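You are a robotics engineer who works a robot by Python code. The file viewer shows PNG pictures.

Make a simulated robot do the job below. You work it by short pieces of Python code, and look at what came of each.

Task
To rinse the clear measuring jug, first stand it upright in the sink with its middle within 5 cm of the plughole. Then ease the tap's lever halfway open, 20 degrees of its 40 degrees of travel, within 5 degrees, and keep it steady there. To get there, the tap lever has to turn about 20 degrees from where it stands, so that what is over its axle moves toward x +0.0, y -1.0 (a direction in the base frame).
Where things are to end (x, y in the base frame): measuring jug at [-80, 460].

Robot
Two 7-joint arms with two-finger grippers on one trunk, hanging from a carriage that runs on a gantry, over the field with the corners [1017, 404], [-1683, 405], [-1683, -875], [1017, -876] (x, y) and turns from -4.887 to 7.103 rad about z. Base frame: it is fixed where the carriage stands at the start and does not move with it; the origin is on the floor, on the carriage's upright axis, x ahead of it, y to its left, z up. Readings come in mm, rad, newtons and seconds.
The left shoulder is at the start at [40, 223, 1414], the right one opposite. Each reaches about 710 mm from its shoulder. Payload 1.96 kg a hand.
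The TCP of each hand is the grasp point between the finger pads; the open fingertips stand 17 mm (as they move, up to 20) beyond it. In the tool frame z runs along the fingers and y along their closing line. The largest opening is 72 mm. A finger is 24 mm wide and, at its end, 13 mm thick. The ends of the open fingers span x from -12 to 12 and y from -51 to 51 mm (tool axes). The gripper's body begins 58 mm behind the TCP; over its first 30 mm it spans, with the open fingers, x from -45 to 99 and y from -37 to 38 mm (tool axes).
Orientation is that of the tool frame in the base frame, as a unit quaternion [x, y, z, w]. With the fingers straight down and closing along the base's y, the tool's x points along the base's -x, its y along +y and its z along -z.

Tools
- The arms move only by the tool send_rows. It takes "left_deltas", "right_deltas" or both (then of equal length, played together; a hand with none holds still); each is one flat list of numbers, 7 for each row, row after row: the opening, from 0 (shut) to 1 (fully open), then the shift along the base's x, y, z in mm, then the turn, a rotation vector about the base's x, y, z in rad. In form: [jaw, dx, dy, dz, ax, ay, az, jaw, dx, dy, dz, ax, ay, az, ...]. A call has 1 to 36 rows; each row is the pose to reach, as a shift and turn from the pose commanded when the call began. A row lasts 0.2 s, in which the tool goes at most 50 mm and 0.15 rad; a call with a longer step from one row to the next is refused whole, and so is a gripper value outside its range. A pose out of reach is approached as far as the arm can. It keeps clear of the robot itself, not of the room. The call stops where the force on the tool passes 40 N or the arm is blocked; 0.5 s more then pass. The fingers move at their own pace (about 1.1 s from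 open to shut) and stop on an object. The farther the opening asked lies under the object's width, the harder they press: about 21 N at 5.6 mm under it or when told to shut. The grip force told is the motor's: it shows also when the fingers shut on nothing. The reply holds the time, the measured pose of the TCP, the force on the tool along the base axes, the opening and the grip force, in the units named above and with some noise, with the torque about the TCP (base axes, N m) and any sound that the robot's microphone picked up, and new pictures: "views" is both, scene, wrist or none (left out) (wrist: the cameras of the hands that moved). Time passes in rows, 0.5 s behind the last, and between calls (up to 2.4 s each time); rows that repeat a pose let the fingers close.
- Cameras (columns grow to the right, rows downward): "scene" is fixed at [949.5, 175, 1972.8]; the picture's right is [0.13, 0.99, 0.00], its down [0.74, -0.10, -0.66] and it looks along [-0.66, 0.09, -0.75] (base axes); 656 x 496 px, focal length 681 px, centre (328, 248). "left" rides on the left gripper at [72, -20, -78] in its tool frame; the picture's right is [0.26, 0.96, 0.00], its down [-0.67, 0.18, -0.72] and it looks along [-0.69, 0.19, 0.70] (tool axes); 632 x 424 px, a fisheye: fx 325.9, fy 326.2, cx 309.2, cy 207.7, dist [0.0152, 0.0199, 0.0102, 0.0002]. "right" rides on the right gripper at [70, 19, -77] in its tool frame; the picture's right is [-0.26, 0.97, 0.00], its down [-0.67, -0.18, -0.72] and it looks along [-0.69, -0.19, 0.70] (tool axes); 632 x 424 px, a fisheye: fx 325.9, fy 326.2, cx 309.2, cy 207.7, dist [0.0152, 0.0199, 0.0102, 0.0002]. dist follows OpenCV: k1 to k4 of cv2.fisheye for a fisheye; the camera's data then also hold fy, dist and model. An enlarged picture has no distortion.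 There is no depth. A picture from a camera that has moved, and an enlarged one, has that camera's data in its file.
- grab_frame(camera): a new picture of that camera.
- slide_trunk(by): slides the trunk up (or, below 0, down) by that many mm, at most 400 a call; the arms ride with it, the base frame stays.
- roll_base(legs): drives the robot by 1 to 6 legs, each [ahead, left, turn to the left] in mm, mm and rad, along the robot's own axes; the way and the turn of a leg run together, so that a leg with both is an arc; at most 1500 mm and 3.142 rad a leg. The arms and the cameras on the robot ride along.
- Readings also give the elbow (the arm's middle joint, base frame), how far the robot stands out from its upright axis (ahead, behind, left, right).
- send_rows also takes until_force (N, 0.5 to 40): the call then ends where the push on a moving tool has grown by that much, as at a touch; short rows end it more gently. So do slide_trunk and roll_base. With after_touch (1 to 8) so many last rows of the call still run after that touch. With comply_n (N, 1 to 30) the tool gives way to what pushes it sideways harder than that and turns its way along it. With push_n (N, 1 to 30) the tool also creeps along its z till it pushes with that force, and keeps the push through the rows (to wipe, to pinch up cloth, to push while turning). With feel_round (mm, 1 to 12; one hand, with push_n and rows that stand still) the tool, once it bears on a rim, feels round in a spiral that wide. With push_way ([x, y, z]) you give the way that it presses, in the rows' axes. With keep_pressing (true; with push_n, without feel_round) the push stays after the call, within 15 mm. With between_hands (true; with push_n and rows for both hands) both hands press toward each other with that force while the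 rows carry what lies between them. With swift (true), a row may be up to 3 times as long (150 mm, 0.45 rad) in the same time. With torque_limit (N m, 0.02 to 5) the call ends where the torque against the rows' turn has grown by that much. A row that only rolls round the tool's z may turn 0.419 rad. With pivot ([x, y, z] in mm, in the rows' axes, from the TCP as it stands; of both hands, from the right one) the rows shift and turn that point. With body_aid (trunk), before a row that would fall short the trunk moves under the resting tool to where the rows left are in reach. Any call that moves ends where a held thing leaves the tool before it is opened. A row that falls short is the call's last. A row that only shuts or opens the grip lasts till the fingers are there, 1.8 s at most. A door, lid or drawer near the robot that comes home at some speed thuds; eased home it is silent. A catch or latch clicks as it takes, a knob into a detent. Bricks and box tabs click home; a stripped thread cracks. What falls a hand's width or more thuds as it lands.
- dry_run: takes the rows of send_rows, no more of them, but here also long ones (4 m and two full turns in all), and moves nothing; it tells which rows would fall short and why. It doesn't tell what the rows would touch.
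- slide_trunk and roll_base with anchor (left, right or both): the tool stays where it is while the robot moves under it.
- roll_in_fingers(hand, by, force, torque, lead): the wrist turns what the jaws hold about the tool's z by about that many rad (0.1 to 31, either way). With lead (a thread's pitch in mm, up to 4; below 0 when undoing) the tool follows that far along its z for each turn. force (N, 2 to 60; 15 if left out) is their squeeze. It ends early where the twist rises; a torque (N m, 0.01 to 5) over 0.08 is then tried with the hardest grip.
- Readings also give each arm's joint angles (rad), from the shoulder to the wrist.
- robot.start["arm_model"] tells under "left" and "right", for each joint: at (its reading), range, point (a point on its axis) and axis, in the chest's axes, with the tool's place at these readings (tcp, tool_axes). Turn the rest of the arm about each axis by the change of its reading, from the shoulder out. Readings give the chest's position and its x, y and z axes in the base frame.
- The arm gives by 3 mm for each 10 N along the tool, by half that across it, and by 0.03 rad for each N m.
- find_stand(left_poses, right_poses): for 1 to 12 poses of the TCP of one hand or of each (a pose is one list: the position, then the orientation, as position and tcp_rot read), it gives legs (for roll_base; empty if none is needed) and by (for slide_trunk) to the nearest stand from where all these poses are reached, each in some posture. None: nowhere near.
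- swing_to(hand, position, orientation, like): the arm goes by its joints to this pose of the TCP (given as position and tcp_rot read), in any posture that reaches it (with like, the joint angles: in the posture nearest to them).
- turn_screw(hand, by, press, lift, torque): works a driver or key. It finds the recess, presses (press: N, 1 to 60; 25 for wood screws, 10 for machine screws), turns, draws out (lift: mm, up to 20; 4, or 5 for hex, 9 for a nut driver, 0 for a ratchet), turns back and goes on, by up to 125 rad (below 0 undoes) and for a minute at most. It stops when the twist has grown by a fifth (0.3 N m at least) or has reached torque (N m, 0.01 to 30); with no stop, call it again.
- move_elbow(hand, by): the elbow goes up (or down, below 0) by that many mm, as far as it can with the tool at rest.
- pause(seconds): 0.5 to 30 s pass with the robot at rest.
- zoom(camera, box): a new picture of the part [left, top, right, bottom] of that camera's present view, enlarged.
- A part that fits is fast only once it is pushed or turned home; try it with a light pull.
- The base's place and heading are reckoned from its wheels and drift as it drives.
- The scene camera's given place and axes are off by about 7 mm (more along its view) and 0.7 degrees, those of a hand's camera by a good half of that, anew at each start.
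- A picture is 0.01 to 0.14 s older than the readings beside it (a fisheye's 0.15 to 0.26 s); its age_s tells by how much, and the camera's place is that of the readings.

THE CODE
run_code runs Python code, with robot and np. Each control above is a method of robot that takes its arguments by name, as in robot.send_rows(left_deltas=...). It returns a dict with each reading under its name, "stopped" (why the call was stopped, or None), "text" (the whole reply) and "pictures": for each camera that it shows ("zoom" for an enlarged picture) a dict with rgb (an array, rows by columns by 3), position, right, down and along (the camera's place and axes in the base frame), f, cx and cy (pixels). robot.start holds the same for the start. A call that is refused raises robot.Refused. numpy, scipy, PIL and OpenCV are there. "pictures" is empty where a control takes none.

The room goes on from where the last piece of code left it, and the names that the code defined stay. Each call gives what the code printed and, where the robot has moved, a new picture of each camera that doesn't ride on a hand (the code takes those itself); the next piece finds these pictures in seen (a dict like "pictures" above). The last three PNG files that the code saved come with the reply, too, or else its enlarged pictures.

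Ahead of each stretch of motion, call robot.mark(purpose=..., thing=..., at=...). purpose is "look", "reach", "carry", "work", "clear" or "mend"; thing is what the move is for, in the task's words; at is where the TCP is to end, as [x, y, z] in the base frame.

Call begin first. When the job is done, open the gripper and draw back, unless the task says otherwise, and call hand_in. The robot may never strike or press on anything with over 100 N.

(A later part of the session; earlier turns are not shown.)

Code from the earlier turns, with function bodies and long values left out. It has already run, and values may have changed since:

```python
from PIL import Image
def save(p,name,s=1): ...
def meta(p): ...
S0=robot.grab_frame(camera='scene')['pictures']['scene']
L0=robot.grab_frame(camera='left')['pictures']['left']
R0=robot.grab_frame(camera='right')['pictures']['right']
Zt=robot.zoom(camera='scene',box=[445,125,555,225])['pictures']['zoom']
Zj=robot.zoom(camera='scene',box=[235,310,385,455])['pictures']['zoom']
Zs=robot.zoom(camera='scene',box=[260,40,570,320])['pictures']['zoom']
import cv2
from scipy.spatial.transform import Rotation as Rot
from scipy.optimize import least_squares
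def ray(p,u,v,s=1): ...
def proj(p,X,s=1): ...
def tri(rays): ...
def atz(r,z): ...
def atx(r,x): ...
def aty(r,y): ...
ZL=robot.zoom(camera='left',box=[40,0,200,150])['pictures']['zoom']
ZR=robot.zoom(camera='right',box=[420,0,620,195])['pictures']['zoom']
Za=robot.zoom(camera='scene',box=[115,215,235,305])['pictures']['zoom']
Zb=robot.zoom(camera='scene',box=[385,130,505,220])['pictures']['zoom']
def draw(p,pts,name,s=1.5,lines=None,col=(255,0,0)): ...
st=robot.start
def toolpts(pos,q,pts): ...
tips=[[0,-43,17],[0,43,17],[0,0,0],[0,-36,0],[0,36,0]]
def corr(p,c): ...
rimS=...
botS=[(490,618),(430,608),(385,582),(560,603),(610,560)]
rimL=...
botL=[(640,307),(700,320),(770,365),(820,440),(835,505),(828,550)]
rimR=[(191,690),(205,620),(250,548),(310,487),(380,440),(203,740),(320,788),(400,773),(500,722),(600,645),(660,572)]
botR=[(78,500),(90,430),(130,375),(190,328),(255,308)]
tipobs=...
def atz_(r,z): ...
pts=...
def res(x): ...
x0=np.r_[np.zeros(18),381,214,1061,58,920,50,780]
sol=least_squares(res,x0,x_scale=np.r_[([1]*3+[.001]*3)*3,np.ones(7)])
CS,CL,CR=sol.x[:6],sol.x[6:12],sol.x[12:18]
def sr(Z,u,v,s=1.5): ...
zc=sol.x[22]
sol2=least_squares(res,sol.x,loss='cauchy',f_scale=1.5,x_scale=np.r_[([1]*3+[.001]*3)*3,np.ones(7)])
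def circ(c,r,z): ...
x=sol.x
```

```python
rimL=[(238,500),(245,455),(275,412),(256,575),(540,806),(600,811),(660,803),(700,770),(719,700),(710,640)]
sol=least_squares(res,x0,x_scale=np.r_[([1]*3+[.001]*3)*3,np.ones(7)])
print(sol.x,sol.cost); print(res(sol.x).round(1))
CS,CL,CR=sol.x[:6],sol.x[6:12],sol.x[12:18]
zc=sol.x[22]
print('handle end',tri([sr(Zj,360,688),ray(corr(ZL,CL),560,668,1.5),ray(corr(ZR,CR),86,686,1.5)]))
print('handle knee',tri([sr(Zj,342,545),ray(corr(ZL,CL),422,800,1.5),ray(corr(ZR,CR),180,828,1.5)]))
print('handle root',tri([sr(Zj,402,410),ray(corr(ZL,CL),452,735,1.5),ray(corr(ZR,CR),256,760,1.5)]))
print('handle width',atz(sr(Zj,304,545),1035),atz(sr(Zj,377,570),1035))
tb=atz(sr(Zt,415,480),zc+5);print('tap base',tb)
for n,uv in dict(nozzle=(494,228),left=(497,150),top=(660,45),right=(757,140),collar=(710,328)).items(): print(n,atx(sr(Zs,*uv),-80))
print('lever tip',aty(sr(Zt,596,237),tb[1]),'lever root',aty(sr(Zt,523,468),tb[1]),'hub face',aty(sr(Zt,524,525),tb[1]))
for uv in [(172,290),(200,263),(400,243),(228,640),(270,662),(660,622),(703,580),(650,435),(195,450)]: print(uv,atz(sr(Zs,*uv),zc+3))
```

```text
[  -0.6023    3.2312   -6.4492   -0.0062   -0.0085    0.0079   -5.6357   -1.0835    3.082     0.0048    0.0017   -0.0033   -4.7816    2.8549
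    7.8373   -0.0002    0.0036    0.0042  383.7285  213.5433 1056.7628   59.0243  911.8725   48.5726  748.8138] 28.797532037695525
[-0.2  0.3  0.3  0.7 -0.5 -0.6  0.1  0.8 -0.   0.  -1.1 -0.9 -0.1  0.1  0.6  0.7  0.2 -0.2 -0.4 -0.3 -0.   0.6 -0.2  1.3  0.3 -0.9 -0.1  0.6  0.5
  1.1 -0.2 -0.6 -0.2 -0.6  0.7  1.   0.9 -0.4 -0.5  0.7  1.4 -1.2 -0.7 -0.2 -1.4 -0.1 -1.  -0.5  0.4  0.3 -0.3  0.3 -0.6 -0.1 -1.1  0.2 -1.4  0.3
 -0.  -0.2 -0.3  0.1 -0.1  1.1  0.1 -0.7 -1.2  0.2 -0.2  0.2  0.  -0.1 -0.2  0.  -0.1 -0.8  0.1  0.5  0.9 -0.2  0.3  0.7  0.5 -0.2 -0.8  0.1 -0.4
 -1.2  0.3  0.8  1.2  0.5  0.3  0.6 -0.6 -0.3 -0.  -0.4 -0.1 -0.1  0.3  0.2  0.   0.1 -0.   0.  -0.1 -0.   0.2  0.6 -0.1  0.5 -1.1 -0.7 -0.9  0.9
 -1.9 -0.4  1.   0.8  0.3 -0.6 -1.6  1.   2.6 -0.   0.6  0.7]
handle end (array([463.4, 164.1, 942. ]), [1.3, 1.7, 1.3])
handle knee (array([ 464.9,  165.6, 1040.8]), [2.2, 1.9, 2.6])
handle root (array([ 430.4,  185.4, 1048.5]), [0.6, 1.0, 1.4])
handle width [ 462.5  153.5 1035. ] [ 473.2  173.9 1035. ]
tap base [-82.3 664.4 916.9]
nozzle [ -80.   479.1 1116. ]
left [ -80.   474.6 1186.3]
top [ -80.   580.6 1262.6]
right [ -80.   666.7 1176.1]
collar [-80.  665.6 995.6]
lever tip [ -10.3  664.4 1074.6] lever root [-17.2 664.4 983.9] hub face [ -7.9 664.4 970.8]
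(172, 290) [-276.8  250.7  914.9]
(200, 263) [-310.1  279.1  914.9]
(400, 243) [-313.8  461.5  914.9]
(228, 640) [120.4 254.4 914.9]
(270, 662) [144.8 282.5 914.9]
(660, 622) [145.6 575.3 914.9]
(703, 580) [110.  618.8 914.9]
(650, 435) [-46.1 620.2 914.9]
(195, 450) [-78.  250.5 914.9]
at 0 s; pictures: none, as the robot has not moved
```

```python
R0q=Rot.from_quat([0,1,0,0])
def ori(yaw,pitch,roll=0):
    # yaw about z; pitch: fingers lean toward the yaw direction; roll: fingers lean toward its left
    return Rot.from_euler('z',yaw,degrees=True)*Rot.from_euler('x',roll,degrees=True)*Rot.from_euler('y',-pitch,degrees=True)*R0q
JC=np.array([383.7,213.5]); ZRIM=1057
yawg=-30
Rg=ori(yawg,25,4); phi=np.radians(yawg-90)
Pg=np.r_[JC+56.8*np.array([np.cos(phi),np.sin(phi)]),ZRIM-18]
print(Pg,Rg.as_matrix().T)
AM=robot.start['arm_model']['left']
def fk(q,chest=np.array([0,0,1413.5])):
    P=np.array(AM['point']);A=np.array(AM['axis']);d=np.array(q)-AM['at']
    R=np.eye(3);t=np.zeros(3);pts=[]
    for i in range(7):
        pts.append(R@P[i]+t)
        Ri=Rot.from_rotvec(A[i]/np.linalg.norm(A[i])*d[i]).as_matrix()
        t=R@(P[i]-Ri@P[i])+t;R=R@Ri
    return np.array(pts)+chest,R@np.array(AM['tcp'])+t+chest,Rot.from_matrix(R@np.array(AM['tool_axes']).T)
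def rows_from(P0,Rs,poses):
    out=[]
    for j,P,R in poses: out+=[float(j)]+list(map(float,np.array(P)-P0))+list(map(float,(R*Rs.inv()).as_rotvec()))
    return out
P0=np.array(st['left_position']);Rs=Rot.from_quat(st['left_tcp_rot'])
Rp=ori(80,25,4);Pp=np.array([-24,450,876.])
r=robot.dry_run(left_deltas=rows_from(P0,Rs,[(0.6,Pg+[0,0,70],Rg),(0.6,Pg,Rg),(0,Pg+[0,0,50],Rg),(0,[80,380,1089],ori(60,25,4)),(0,Pp,Rp)]))
print(r)
```

```text
[ 355.3     164.3098 1039.    ] [[-0.7701  0.4787 -0.4216]
 [ 0.4988  0.8639  0.0698]
 [ 0.3976 -0.1566 -0.9041]]
{'stopped': None, 'text': 'left hand would fall short: row 4, 5 (row 4: joint 4 at its end (1 is at the shoulder); short by 210.0 mm and 0.942 rad; another posture of the arm reaches the last pose; with body_aid the robot looks for a place from which the rows are in reach)', 'left hand would fall short': 'row 4, 5 (row 4: joint 4 at its end (1 is at the shoulder); short by 210.0 mm and 0.942 rad; another posture of the arm reaches the last pose; with body_aid the robot looks for a place from which the rows are in reach)', 'pictures': {}}
at 0 s; pictures: scene
```

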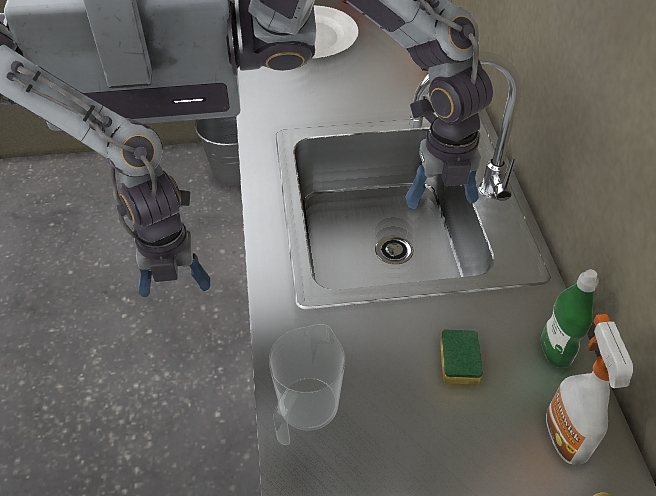

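```python
from scipy.interpolate import PchipInterpolator,CubicSpline
from scipy.spatial.transform import Slerp
def path(keys,vmax=38,wmax=0.115,ease=True,nmin=3):
    # keys: (jaw,P,R); smooth path sampled into rows
    J=np.array([k[0] for k in keys],float);P=np.array([k[1] for k in keys],float);Rr=Rot.concatenate([k[2] for k in keys])
    d=np.maximum(np.linalg.norm(np.diff(P,axis=0),axis=1)/vmax,(Rr[1:]*Rr[:-1].inv()).magnitude()/wmax)+1e-6
    s=np.r_[0,np.cumsum(d)];fP=PchipInterpolator(s,P);fR=Slerp(s,Rr)
    u=np.linspace(0,s[-1],600);u[-1]=s[-1];Pu=fP(u);Ru=fR(u)
    c=np.r_[0,np.cumsum(np.maximum(np.linalg.norm(np.diff(Pu,axis=0),axis=1)/vmax,(Ru[1:]*Ru[:-1].inv()).magnitude()/wmax)+1e-9)]
    n=max(nmin,int(np.ceil(c[-1]+(2 if ease else 0))))
    w=np.ones(n)
    if ease and n>=4: w[0]=w[-1]=0.35;w[1]=w[-2]=0.7
    uu=np.minimum(np.interp(np.cumsum(w)/w.sum()*c[-1],c,u),s[-1])
    return [(float(np.interp(a,s,J)),fP(a),fR(a)) for a in uu]
yawg=-15
Rg=ori(yawg,25,4); phi=np.radians(yawg-90)
Pg=np.r_[JC+56.8*np.array([np.cos(phi),np.sin(phi)]),ZRIM-18]
def jugpose(c,zrim,yaw):
    ph=np.radians(yaw-90); return np.r_[np.array(c)+56.8*np.array([np.cos(ph),np.sin(ph)]),zrim-18],ori(yaw,25,4)
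Rl=ori(120,42);Pl=np.array([-12,664,1052.]);AX=np.array([-12,664,970.]);R20=Rot.from_euler('x',20,degrees=True)
for off in ([0,-100,0],[30,-100,0],[0,-120,0],[0,0,100]):
    off=np.array(off,float)
    ks=[(0.6,Pg-60*Rg.apply([0,0,1]),Rg),(0.6,Pg,Rg),(0,*jugpose(JC,1092,yawg)),(0,*jugpose([290,320],1100,15)),(0,*jugpose([170,410],1100,45)),(0,*jugpose([35,450],1085,72)),(0,*jugpose([-30,458],1010,80)),(0,*jugpose([-80,460],930,80)),(0,*jugpose([-80,460],880,80)),
        (0.5,np.array([-24,425,945]),ori(80,25,4)),(0.5,np.array([30,520,1060]),ori(105,38)),(0.5,Pl-60*Rl.apply([0,0,1]),Rl),(0.5,Pl,Rl),(0,AX+R20.apply(Pl-AX),R20*Rl)]
    r=robot.dry_run(left_deltas=rows_from(P0+off,Rs,ks)); print(off,r['text'])
    print([int(np.linalg.norm(k[1]-173*k[2].apply([0,0,1])-(np.array([40,223,1414])+off))) for k in ks])
```

```text
[   0. -100.    0.] every row is in reach
[286, 339, 317, 286, 286, 305, 365, 433, 474, 392, 366, 448, 498, 468]
[  30. -100.    0.] every row is in reach
[263, 317, 294, 267, 274, 303, 368, 439, 479, 398, 366, 447, 499, 468]
[   0. -120.    0.] every row is in reach
[290, 342, 321, 295, 299, 321, 379, 445, 485, 404, 382, 466, 516, 484]
[  0.   0. 100.] every row is in reach
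[354, 412, 385, 338, 315, 323, 395, 475, 522, 437, 372, 421, 476, 469]
at 0 s; pictures: scene
```

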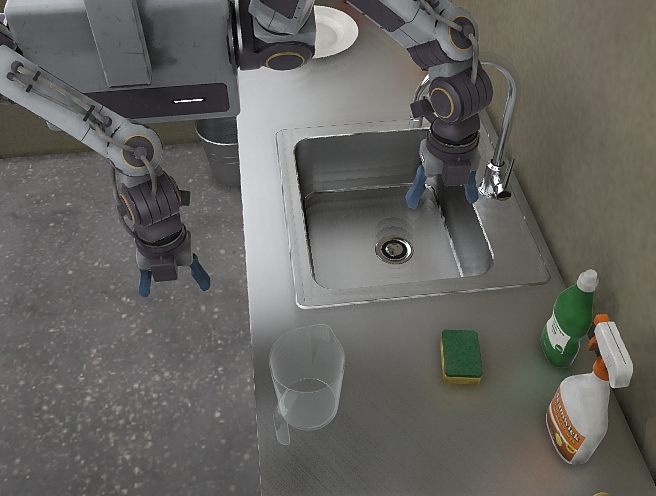

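```python
robot.mark(purpose='reach',thing='measuring jug',at=Pg.round(1).tolist())
r=robot.roll_base(legs=[[0,-100,0]]); print(r['text'])
cur=[1.0,np.array(r['left_position']),Rot.from_quat(r['left_tcp_rot'])]
def show(r):
    print({k:r[k] for k in r if k.startswith('left') or k in('stopped','time','chest position')})
    ex=[l for l in r['text'].split('\n') if not l.startswith(('left_','right_','time','trunk','robot x','stands','chest'))]; print(ex)
def go(keys,vmax=38,wmax=0.115,ease=True,**kw):
    global cur
    ps=path([tuple(cur)]+keys,vmax,wmax,ease)
    r=robot.send_rows(left_deltas=rows_from(cur[1],cur[2],ps),**kw)
    if r['stopped']: cur=[ps[-1][0],np.array(r['left_position']),Rot.from_quat(r['left_tcp_rot'])]
    else: cur=list(ps[-1])
    show(r); return r
zg=Rg.apply([0,0,1])
if not r['stopped']:
    r=go([(0.7,Pg-130*zg+[0,25,0],ori(yawg*0.8,20,3)),(0.6,Pg-60*zg,Rg)])
    L1=robot.grab_frame(camera='left')['pictures']['left']
    draw(L1,np.r_[circ(JC,59,1057),circ(JC,48.6,912)],'a.png',2)
    Z1=robot.zoom(camera='scene',box=[200,260,400,460])['pictures']['zoom']
    draw(corr(Z1,CS),np.r_[circ(JC,59,1057),toolpts(r['left_position'],r['left_tcp_rot'],[[0,0,0],[0,27,17],[0,-27,17]])],'b.png')
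```

```text
time: 1.4
left_position: [277.8, 328.5, 1283.3]
left_tcp_rot: [0.0, 1.0, 0.0, 0.0]
left_ft_force: [0.4, 0.0, 0.3]
left_wrist_torque: [0.01, 0.02, 0.0]
left_opening: 72.3
left_grasp_force: 0.0
left_joint angles: [2.587, -0.007, -0.997, 2.07, -0.597, -0.658, -0.525]
left_elbow: [186.4, 147.3, 1626.9]
right_position: [310.4, -70.1, 1182.4]
right_tcp_rot: [-0.001, 1.0, 0.001, 0.0]
right_ft_force: [-0.7, 0.0, -0.5]
right_wrist_torque: [0.01, 0.02, 0.0]
right_opening: 72.2
right_grasp_force: 0.1
right_joint angles: [2.22, -0.243, 0.909, 1.777, 0.649, -0.466, 0.454]
right_elbow: [249.2, -238.2, 1548.3]
trunk travel left (down, up): [-737.0, 103.0]
robot x, y, heading: [1.2, -98.9, -0.006]
stands out: [356.0, 94.0, 479.0, 284.0]
chest position: [0.6, -98.3, 1413.1]
chest axes: [[1.0, 0.0, 0.0], [0.0, 1.0, 0.0001], [0.0, -0.0001, 1.0]]
{'stopped': None, 'time': 4.9, 'left_position': [343.1, 161.3, 1093.2], 'left_tcp_rot': [0.134, 0.966, 0.004, 0.219], 'left_ft_force': [-0.1, -0.1, -0.2], 'left_wrist_torque': [-0.01, -0.04, 0.02], 'left_opening': 42.8, 'left_grasp_force': 0.1, 'left_joint angles': [2.026, -0.147, -0.396, 2.215, -0.538, 0.564, -0.431], 'left_elbow': [284.5, 97.1, 1507.6], "left joints allow a turn about the tool's z of": [2.618, -3.84], 'chest position': [-0.2, -98.9, 1415.0]}
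["left joints allow a turn about the tool's z of: [2.618, -3.84]"]
at 5 s; pictures: scene, a.png, b.png
```

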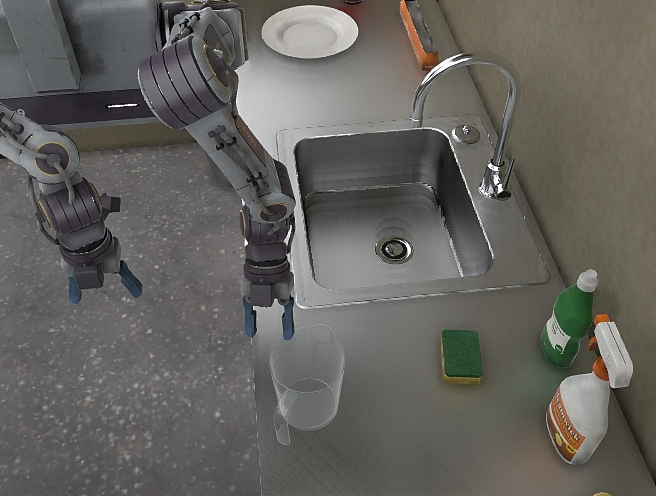

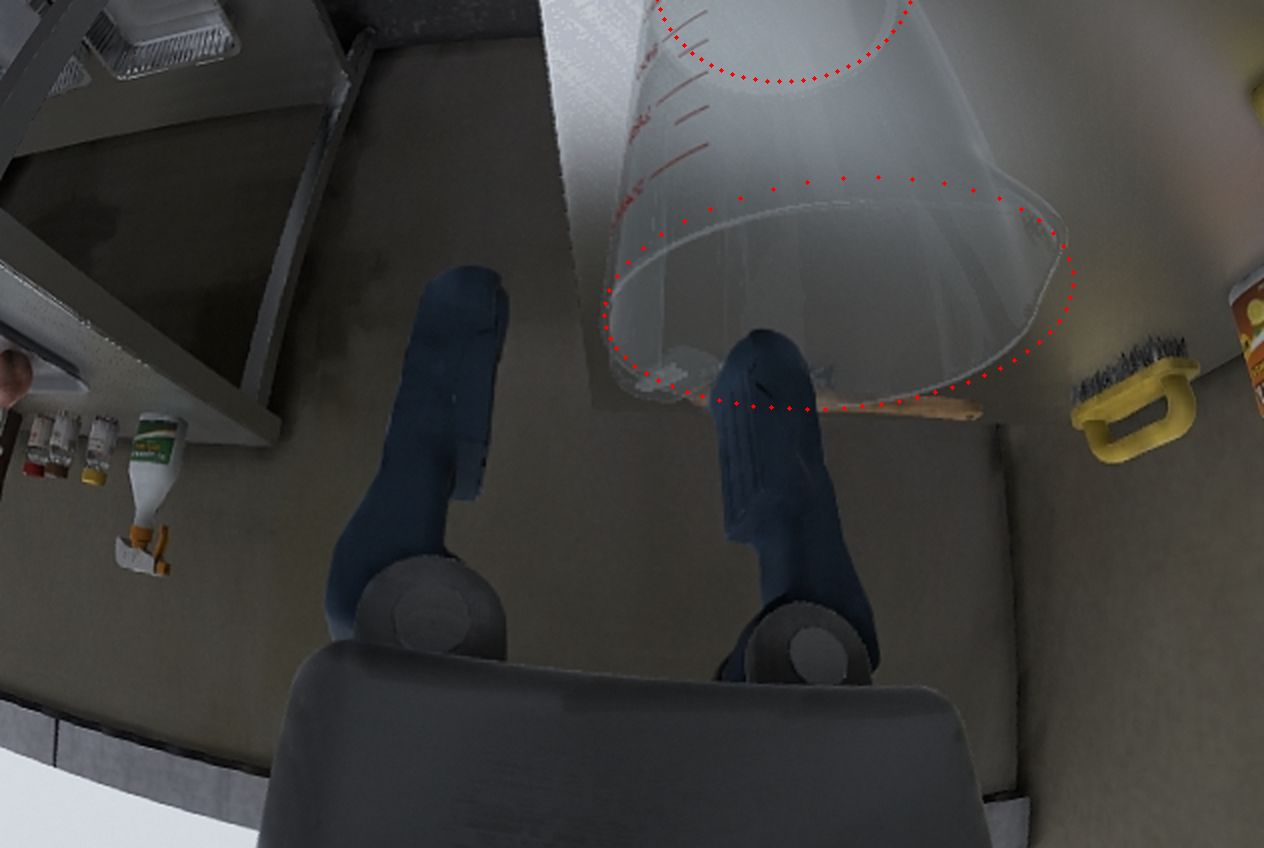

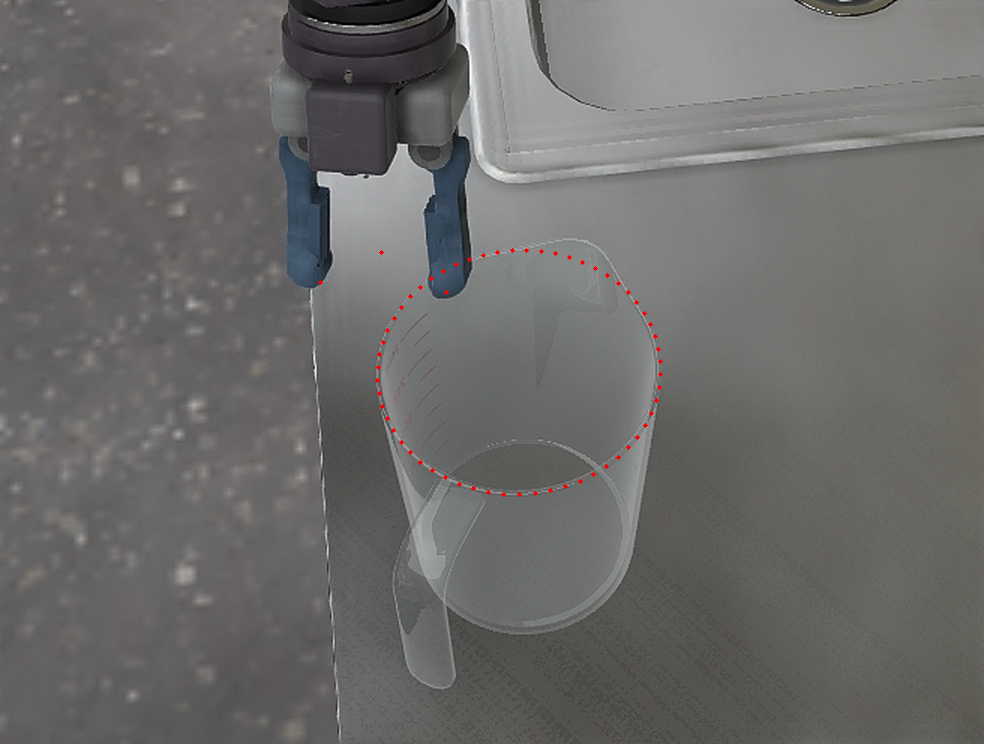

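```python
rim1=[(608,312),(630,272),(680,238),(740,215),(810,203),(870,403),(940,386),(1000,356),(1030,326),(622,362)]
for C in (np.zeros(6),CL):
    p=corr(L1,C)
    def f(x):
        t=np.linspace(0,2*np.pi,3000);uv=proj(p,np.stack([x[0]+59*np.cos(t),x[1]+59*np.sin(t),0*t+x[2]],1),2)
        return [np.min(np.linalg.norm(uv-q,axis=1)) for q in rim1]
    s_=least_squares(f,[384,213,1057],diff_step=1e-4);print(s_.x,s_.fun.round(1))
print(proj(L1,toolpts(r['left_position'],r['left_tcp_rot'],[[0,0,0],[0,27,19],[0,-27,19]]),2))
Zt0=robot.zoom(camera='scene',box=[445,135,555,218])['pictures']['zoom'];save(Zt0,'a.png',2)
Zs0=robot.zoom(camera='scene',box=[380,35,560,215])['pictures']['zoom'];save(Zs0,'b.png',2)
```

```text
[ 396.3665  212.9836 1052.5608] [1.8 0.3 0.3 0.8 0.3 0.5 0.2 0.1 0.3 2.1]
[ 390.3711  211.737  1055.8127] [1.8 0.6 0.5 0.7 0.7 0.5 0.1 0.2 0.3 1.2]
[[623.4527 398.9555]
 [754.3729 357.6629]
 [480.9436 299.4769]]
at 5 s; pictures: a.png, b.png
```

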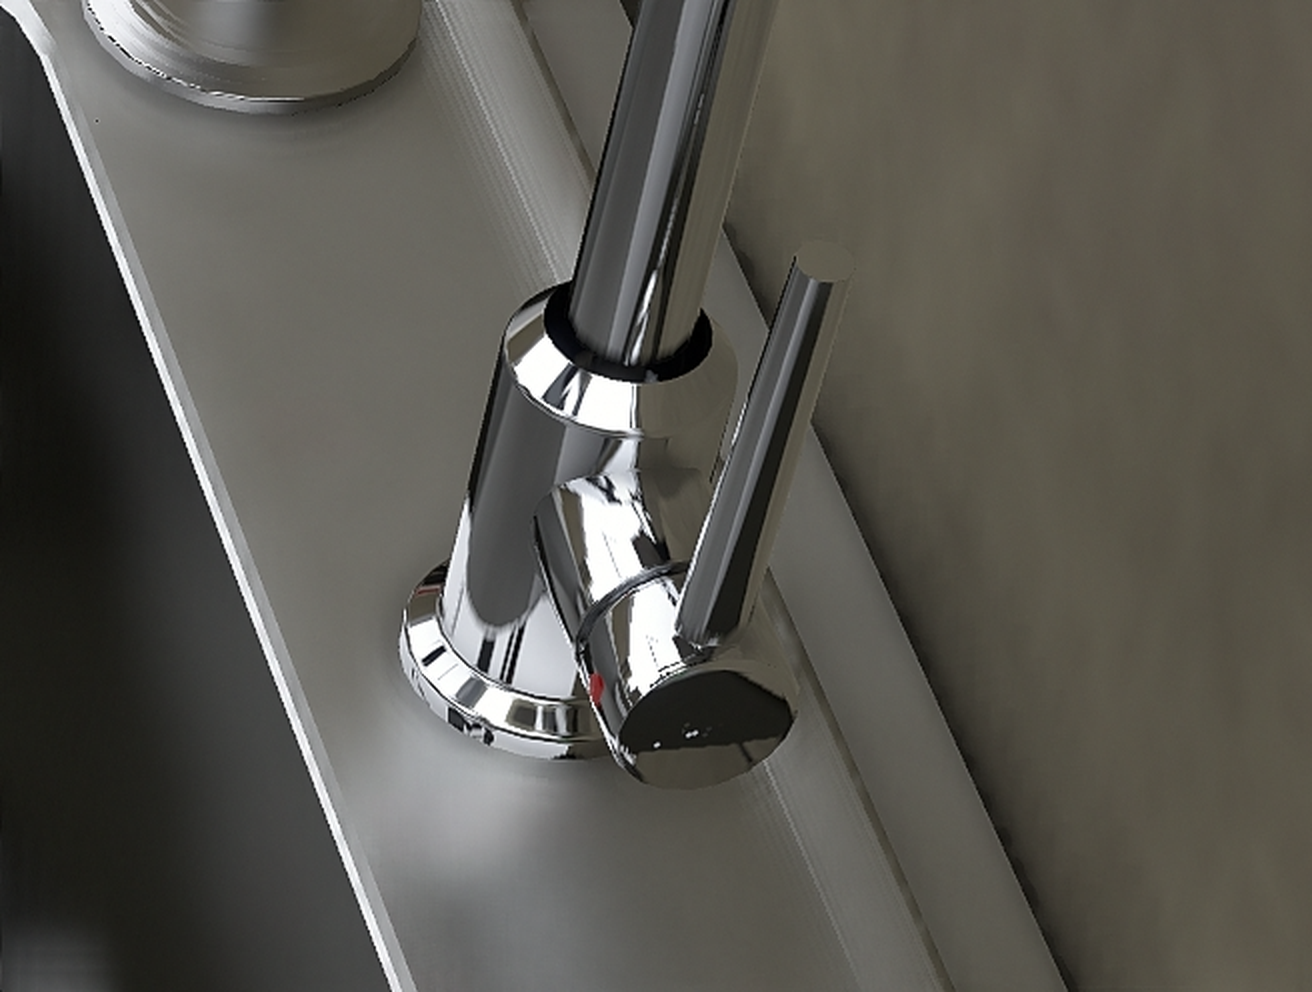

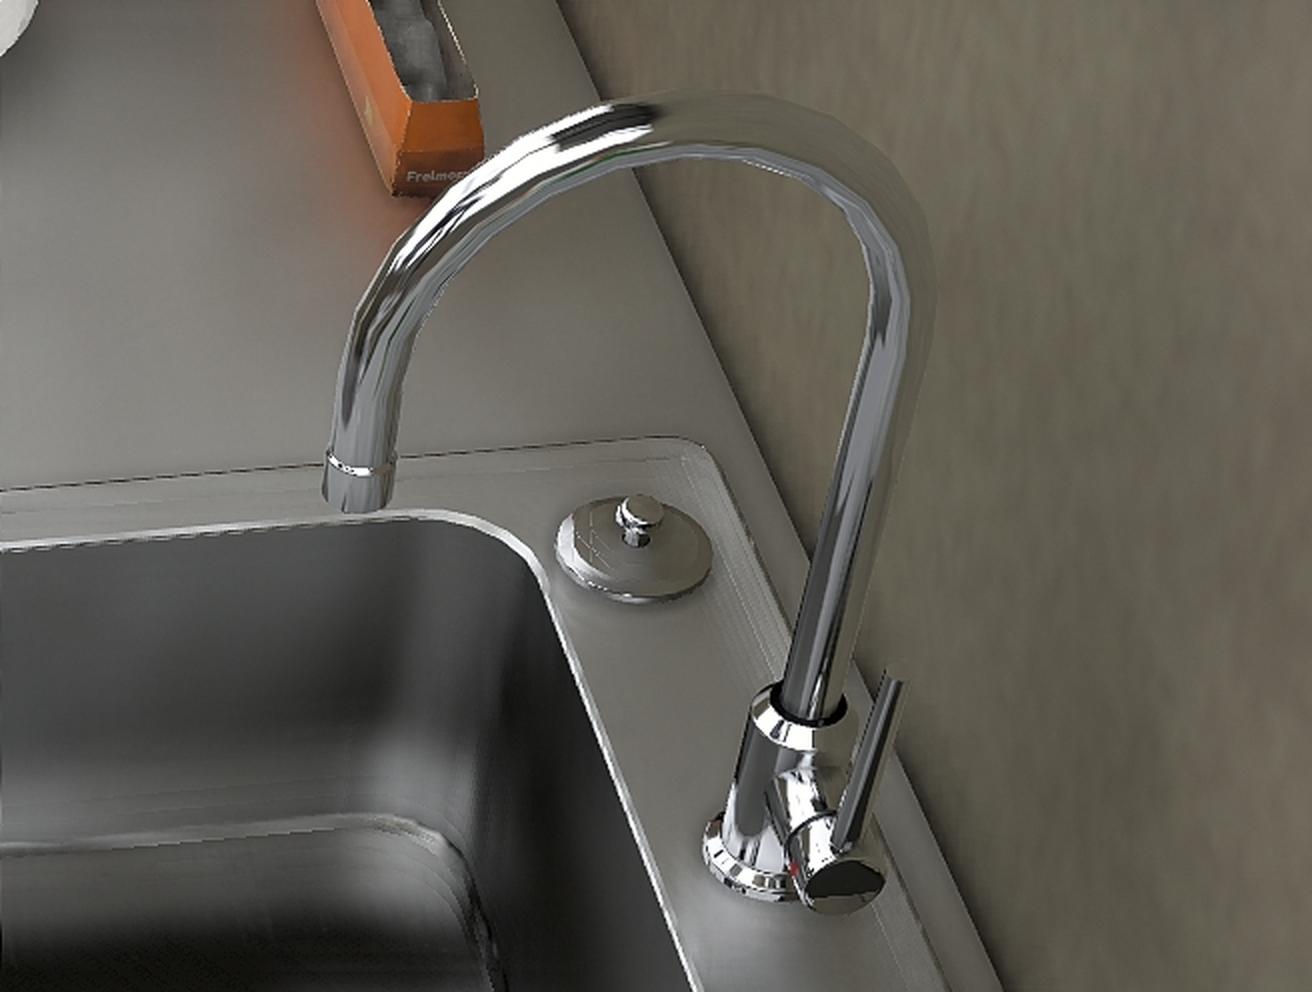

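```python
JC=np.array([388,213.]);ZRIM=1055
Pg,Rg=jugpose(JC,ZRIM,yawg)
robot.mark(purpose='reach',thing='measuring jug',at=Pg.round(1).tolist())
r=go([(0.4,Pg,Rg)],vmax=18)
if not r['stopped'] and np.linalg.norm(r['left_ft_force'])<3:
    r=robot.send_rows(left_deltas=[0,0,0,0,0,0,0]);cur[0]=0;show(r)
L2=robot.grab_frame(camera='left')['pictures']['left'];save(L2,'a.png',2)
Z2=robot.zoom(camera='scene',box=[200,260,400,460])['pictures']['zoom']
draw(corr(Z2,CS),circ([383.7,213.5],59,1057),'b.png')
```

```text
{'stopped': None, 'time': 6.6, 'left_position': [373.4, 158.6, 1036.8], 'left_tcp_rot': [0.135, 0.967, 0.004, 0.218], 'left_ft_force': [0.4, -0.3, 1.4], 'left_wrist_torque': [0.0, 0.01, 0.01], 'left_opening': 29.6, 'left_grasp_force': 0.0, 'left_joint angles': [1.826, -0.127, -0.344, 1.944, -0.428, 0.534, -0.3], 'left_elbow': [299.2, 102.6, 1455.7], "left joints allow a turn about the tool's z of": [2.793, -4.014], 'chest position': [-0.2, -98.9, 1415.0]}
["left joints allow a turn about the tool's z of: [2.793, -4.014]"]
{'stopped': None, 'time': 7.6, 'left_position': [373.6, 158.4, 1036.6], 'left_tcp_rot': [0.135, 0.967, 0.004, 0.218], 'left_ft_force': [-0.2, -0.3, -0.4], 'left_mean force': [-0.01, -0.15, -0.13], 'left_wrist_torque': [0.02, 0.0, -0.05], 'left_opening': 4.0, 'left_grasp_force': 19.2, 'left_joint angles': [1.826, -0.127, -0.342, 1.944, -0.426, 0.532, -0.3], 'left_elbow': [299.2, 102.6, 1455.7], "left joints allow a turn about the tool's z of": [2.793, -4.014], 'chest position': [-0.2, -98.9, 1415.0]}
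["left joints allow a turn about the tool's z of: [2.793, -4.014]"]
at 8 s; pictures: scene, a.png, b.png
```

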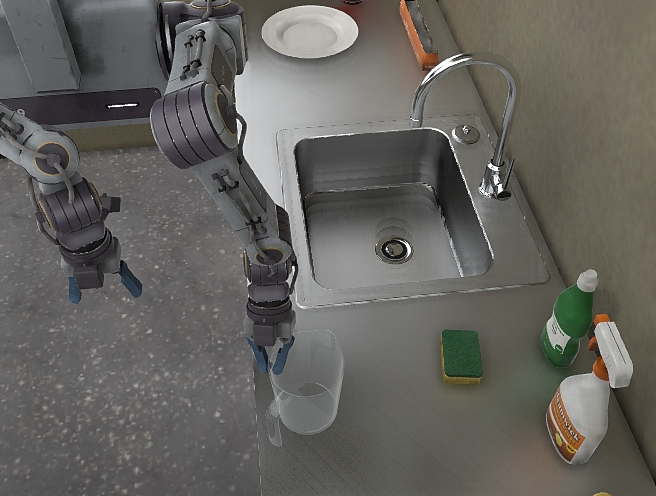

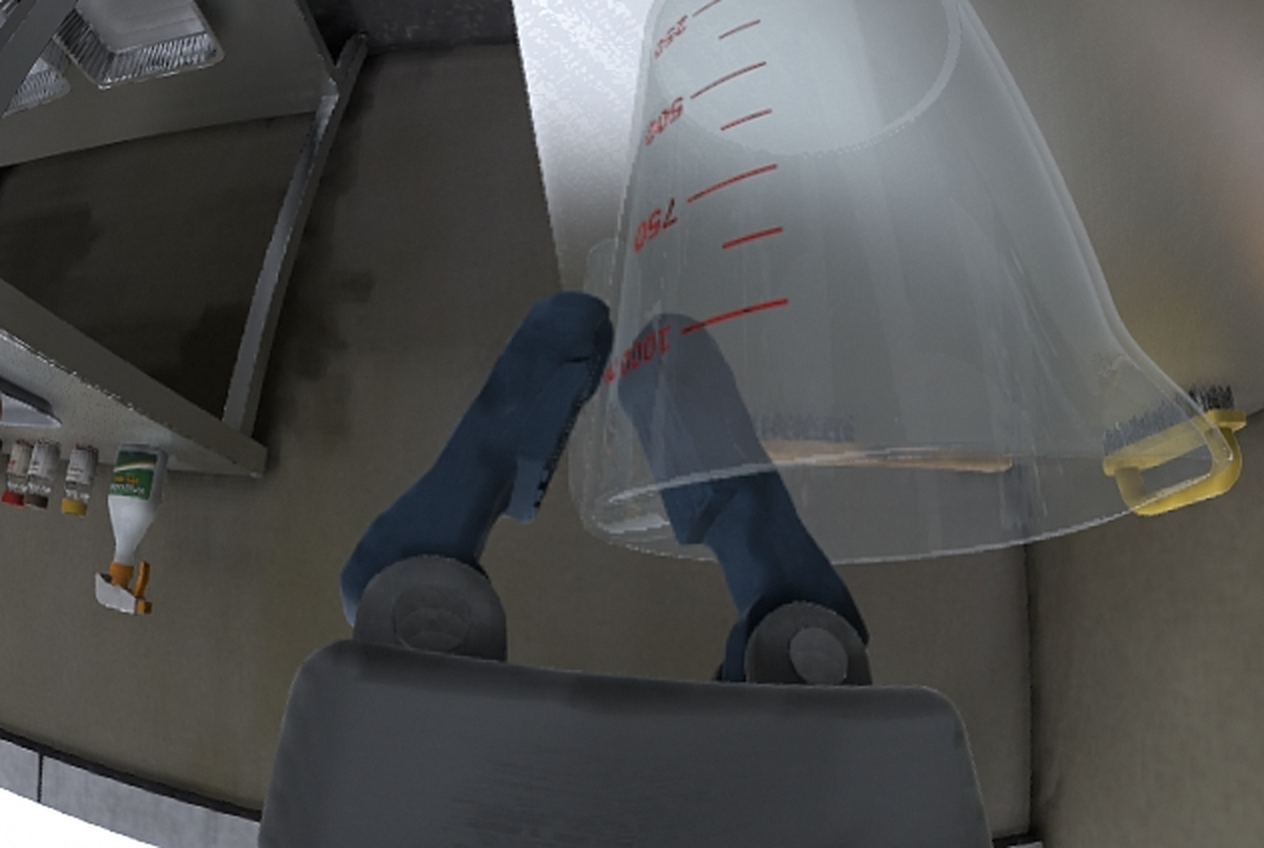

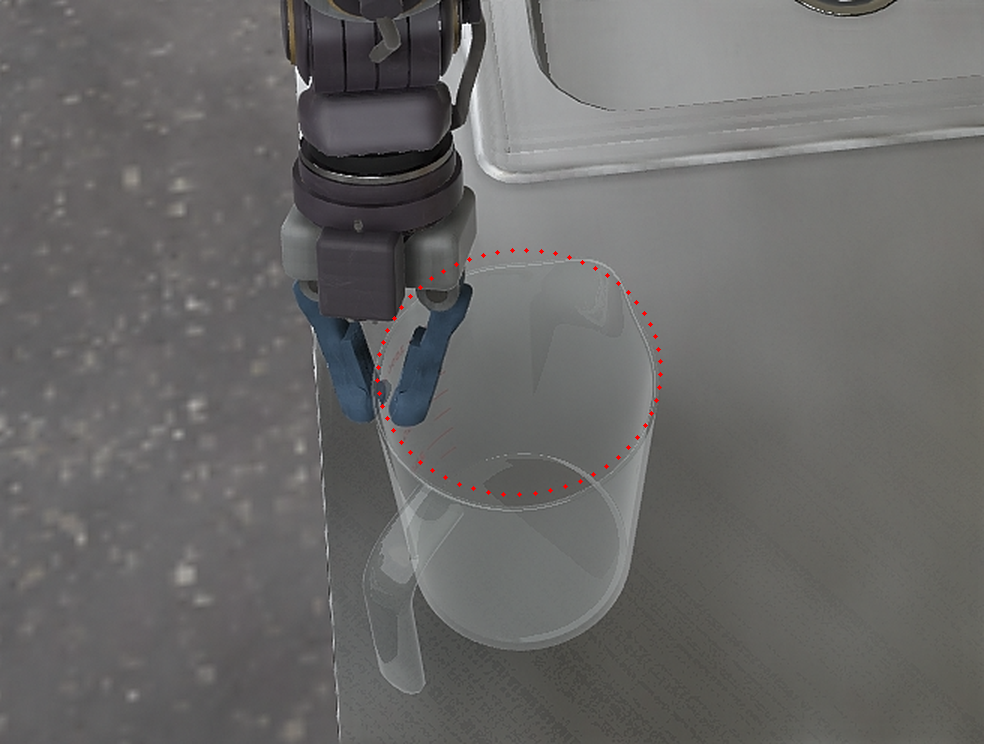

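```python
robot.mark(purpose='carry',thing='measuring jug',at=[-24,445,875])
r=go([(0,Pg+[0,0,25],Rg),(0,Pg+[-8,14,52],Rg)],vmax=18)
L3=robot.grab_frame(camera='left')['pictures']['left'];save(L3,'a.png',2)
Z3=robot.zoom(camera='scene',box=[200,260,400,460])['pictures']['zoom']
save(Z3,'b.png',1.5)
```

```text
{'stopped': None, 'time': 9.3, 'left_position': [364.4, 171.2, 1089.1], 'left_tcp_rot': [0.135, 0.966, 0.003, 0.218], 'left_ft_force': [0.8, 0.2, -2.2], 'left_wrist_torque': [-0.08, 0.05, 0.01], 'left_opening': 4.0, 'left_grasp_force': 18.9, 'left_joint angles': [2.009, -0.112, -0.41, 2.108, -0.529, 0.482, -0.415], 'left_elbow': [287.1, 105.3, 1501.3], "left joints allow a turn about the tool's z of": [2.618, -3.84], 'chest position': [-0.2, -98.9, 1415.0]}
["left joints allow a turn about the tool's z of: [2.618, -3.84]"]
at 9 s; pictures: scene, a.png, b.png
```

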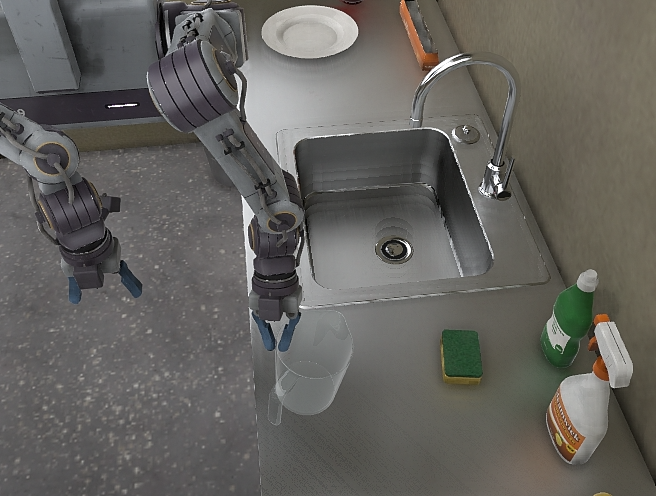

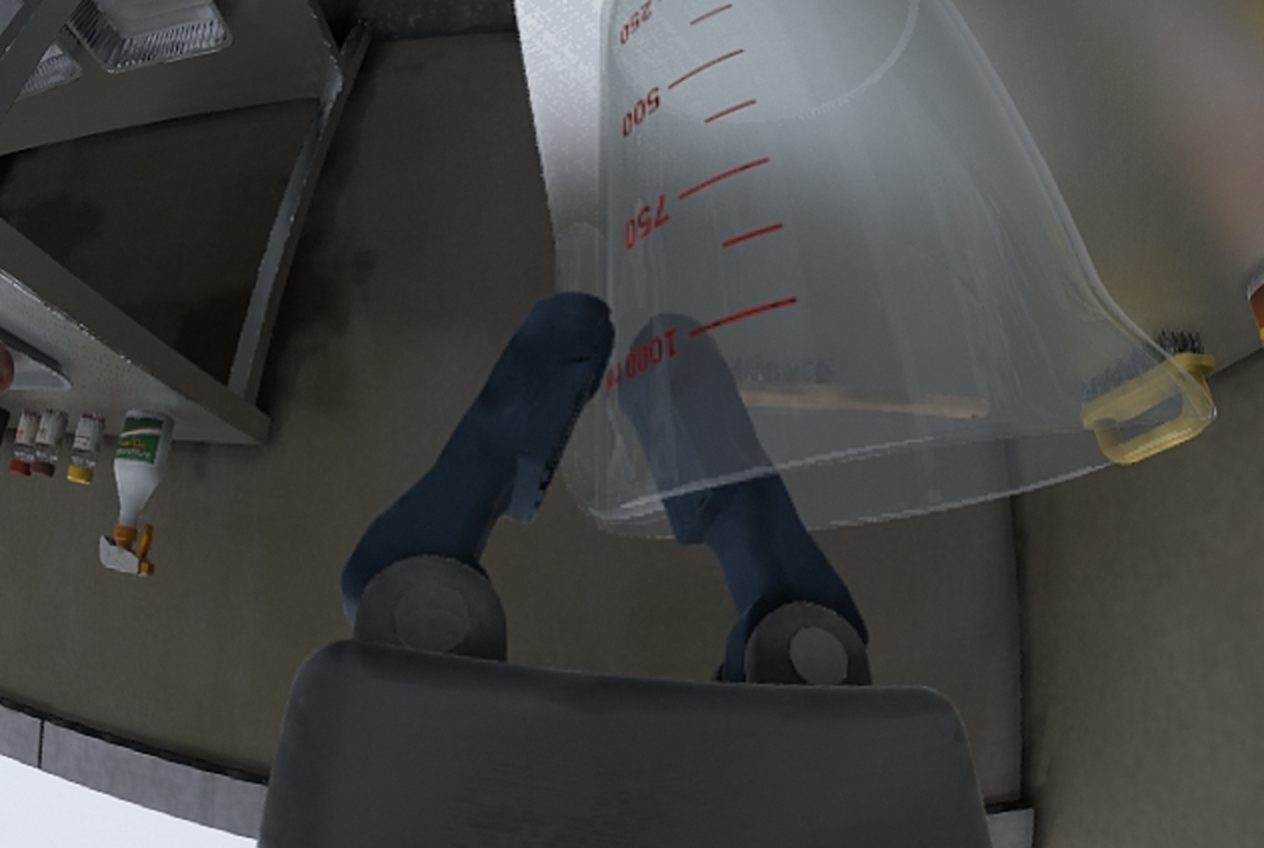

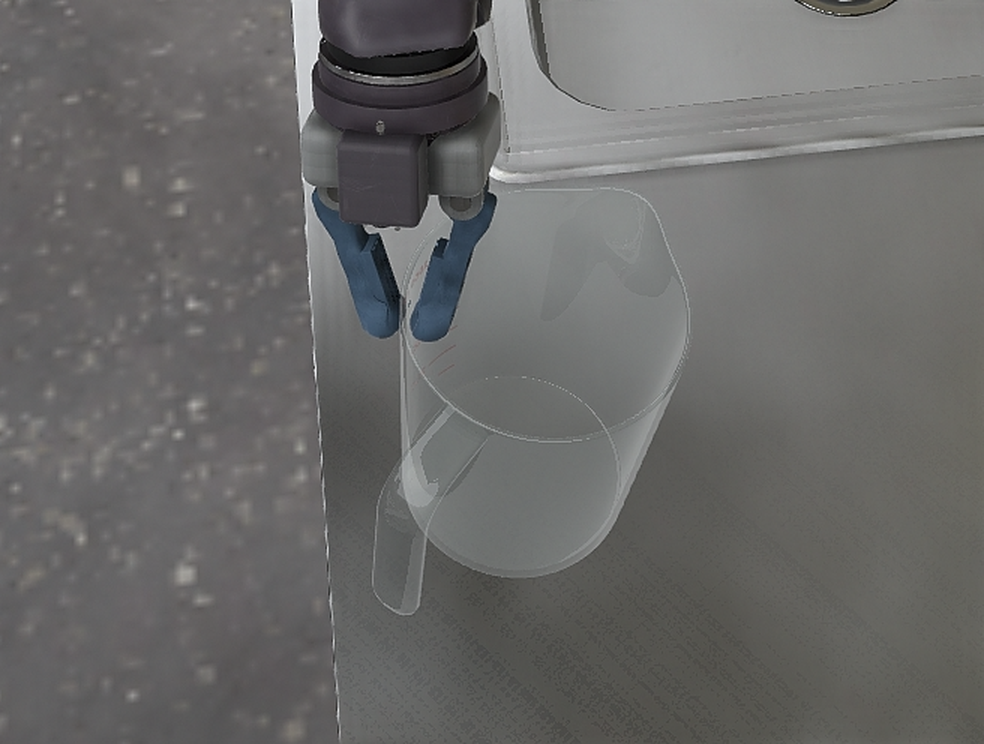

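```python
def jugcircles(x,n=720):
    # x: rim centre(3), tilt rotvec x,y
    R=Rot.from_rotvec([x[3],x[4],0]);t=np.linspace(0,2*np.pi,n)
    c=np.stack([np.cos(t),np.sin(t),0*t],1)
    return x[:3]+R.apply(59*c),x[:3]+R.apply(48.6*c+[0,0,-145])
def dcurve(uv,q):
    a=uv[:-1];b=uv[1:];q=np.array(q);t=np.clip(((q-a)*(b-a)).sum(1)/(((b-a)**2).sum(1)+1e-12),0,1)
    return np.min(np.linalg.norm(a+t[:,None]*(b-a)-q,axis=1))
def fitjug(obs,x0,pr=(8,8,8,.3,.3)):
    def f(x):
        rim,bot=jugcircles(x);o=[]
        for p,s,ri,bo,sg in obs:
            a=proj(p,rim,s);b=proj(p,bot,s)
            o+=[dcurve(a,q)/sg for q in ri]+[dcurve(b,q)/sg for q in bo]
        return np.r_[o,(x-x0)/np.array(pr)]
    s=least_squares(f,x0,x_scale=[1,1,1,.01,.01]);return s.x,s.fun.round(1)
CLt=Rs.inv().apply(CL[:3]),Rs.inv().apply(CL[3:])
def lc(p,R): return corr(p,np.r_[R.apply(CLt[0]),R.apply(CLt[1])])
o1=(corr(Z3,CS),1.5,[(689,325),(680,372),(650,411),(610,433),(560,441),(500,432),(450,403),(420,367),(682,280),(406,290)],[(520,577),(470,568),(570,567),(600,546)],1.5)
o2=(lc(L3,Rg),2,[(600,518),(660,498),(780,467),(870,446),(690,539),(850,522),(950,505),(1080,474)],[],8)
xj,fu=fitjug([o1,o2],np.array([385,228,1100,-.1,0]));print(xj,fu)
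print(fitjug([o1],np.array([385,228,1100,-.1,0])))
draw(corr(Z3,CS),np.vstack(jugcircles(xj,60)),'b.png');draw(lc(L3,Rg),np.vstack(jugcircles(xj,60)),'a.png',2)
```

```text
[ 384.7     226.5033 1099.0558   -0.1163    0.0519] [ 2.4  0.4  0.7  0.4  0.5  0.1  0.5  0.8  1.5  1.5  1.   0.1  0.3  1.1  0.2  0.6  0.5  0.1  0.   0.4  0.4  0.2 -0.  -0.2 -0.1 -0.1  0.2]
(array([ 379.3806,  226.9968, 1089.6164,   -0.1141,    0.048 ]), array([ 1.5,  0.1,  0.8,  0.4,  0.5,  0.1,  0.3,  0.3,  0.3,  0.2,  1. ,  0.4,  0. ,  0.7, -0.7, -0.1, -1.3, -0. ,  0.2]))
at 9 s; pictures: b.png, a.png
```

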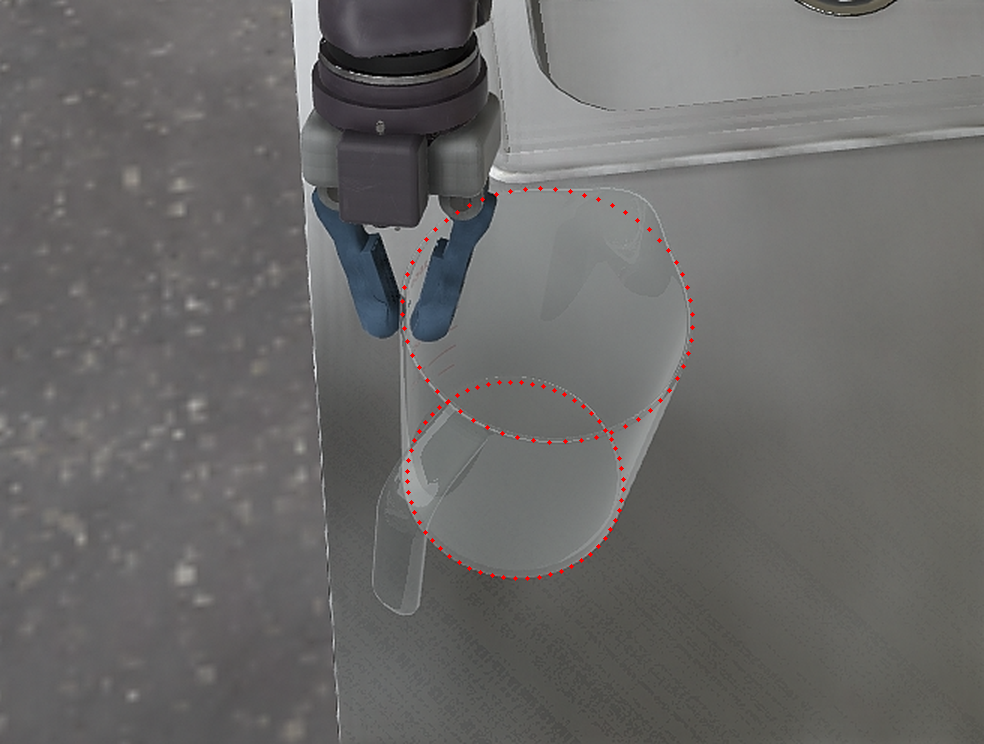

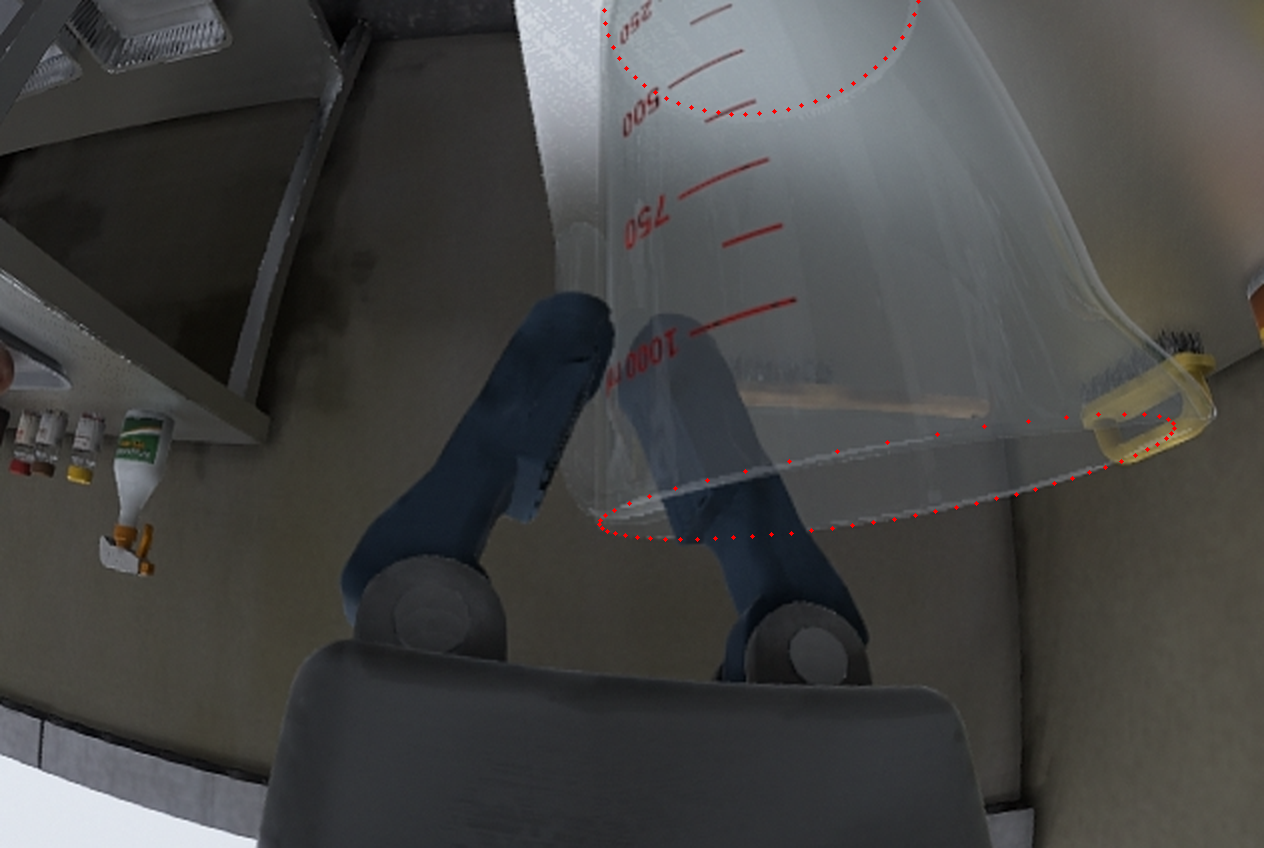

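```python
Rj=Rot.from_rotvec([xj[3],xj[4],0]);Rrel=Rj.inv()*cur[2];Prel=Rj.inv().apply(np.array(r['left_position'])-xj[:3])
def jp(c,dy):
    Rz=Rot.from_euler('z',dy,degrees=True);return (0,np.array(c,float)+Rz.apply(Prel),Rz*Rrel)
ks=[jp([275,310,1105],28),jp([150,385,1103],57),jp([40,435,1080],80),jp([-45,457,1005],92),jp([-80,462,925],95)]
for k in ks: print(k[1].round(),(k[1]-173*k[2].apply([0,0,1])).round(),(k[1]+k[2].apply([99,0,-58])).round())
ps=path([tuple(cur)]+ks,32,0.1);d=robot.dry_run(left_deltas=rows_from(cur[1],cur[2],ps));print(len(ps),d['text'])
if 'every row' in d['text']:
    robot.mark(purpose='carry',thing='measuring jug',at=jp([-80,462,894],95)[1].round(1).tolist())
    r=go(ks,32,0.1)
    L4=robot.grab_frame(camera='left')['pictures']['left'];save(L4,'a.png',2)
    Z4=robot.zoom(camera='scene',box=[290,110,520,310])['pictures']['zoom']
    draw(corr(Z4,CS),np.vstack(jugcircles(np.array([-80,462,925,0,0]),40)),'b.png',2)
```

```text
[ 283.  253. 1088.] [ 215.  207. 1240.] [ 172.  226. 1096.]
[ 184.  339. 1086.] [ 148.  266. 1238.] [ 101.  261. 1094.]
[  89.  406. 1063.] [  85.  324. 1215.] [  43.  302. 1071.]
[  9. 439. 988.] [  22.  358. 1140.] [-14. 327. 996.]
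[-25. 447. 908.] [  -8.  367. 1060.] [-43. 334. 916.]
23 every row is in reach
{'stopped': None, 'time': 14.5, 'left_position': [-22.6, 447.7, 906.9], 'left_tcp_rot': [-0.608, 0.755, 0.218, 0.113], 'left_ft_force': [0.7, 0.6, -1.1], 'left_wrist_torque': [-0.05, -0.09, 0.02], 'left_opening': 4.4, 'left_grasp_force': 19.0, 'left_joint angles': [0.836, 0.935, 0.026, 1.464, -0.157, 0.648, 0.548], 'left_elbow': [137.5, 332.7, 1289.0], "left joints allow a turn about the tool's z of": [6.283, -3.142], 'chest position': [0.7, -99.2, 1413.4]}
["left joints allow a turn about the tool's z of: [6.283, -3.142]"]
at 14 s; pictures: scene, a.png, b.png
```

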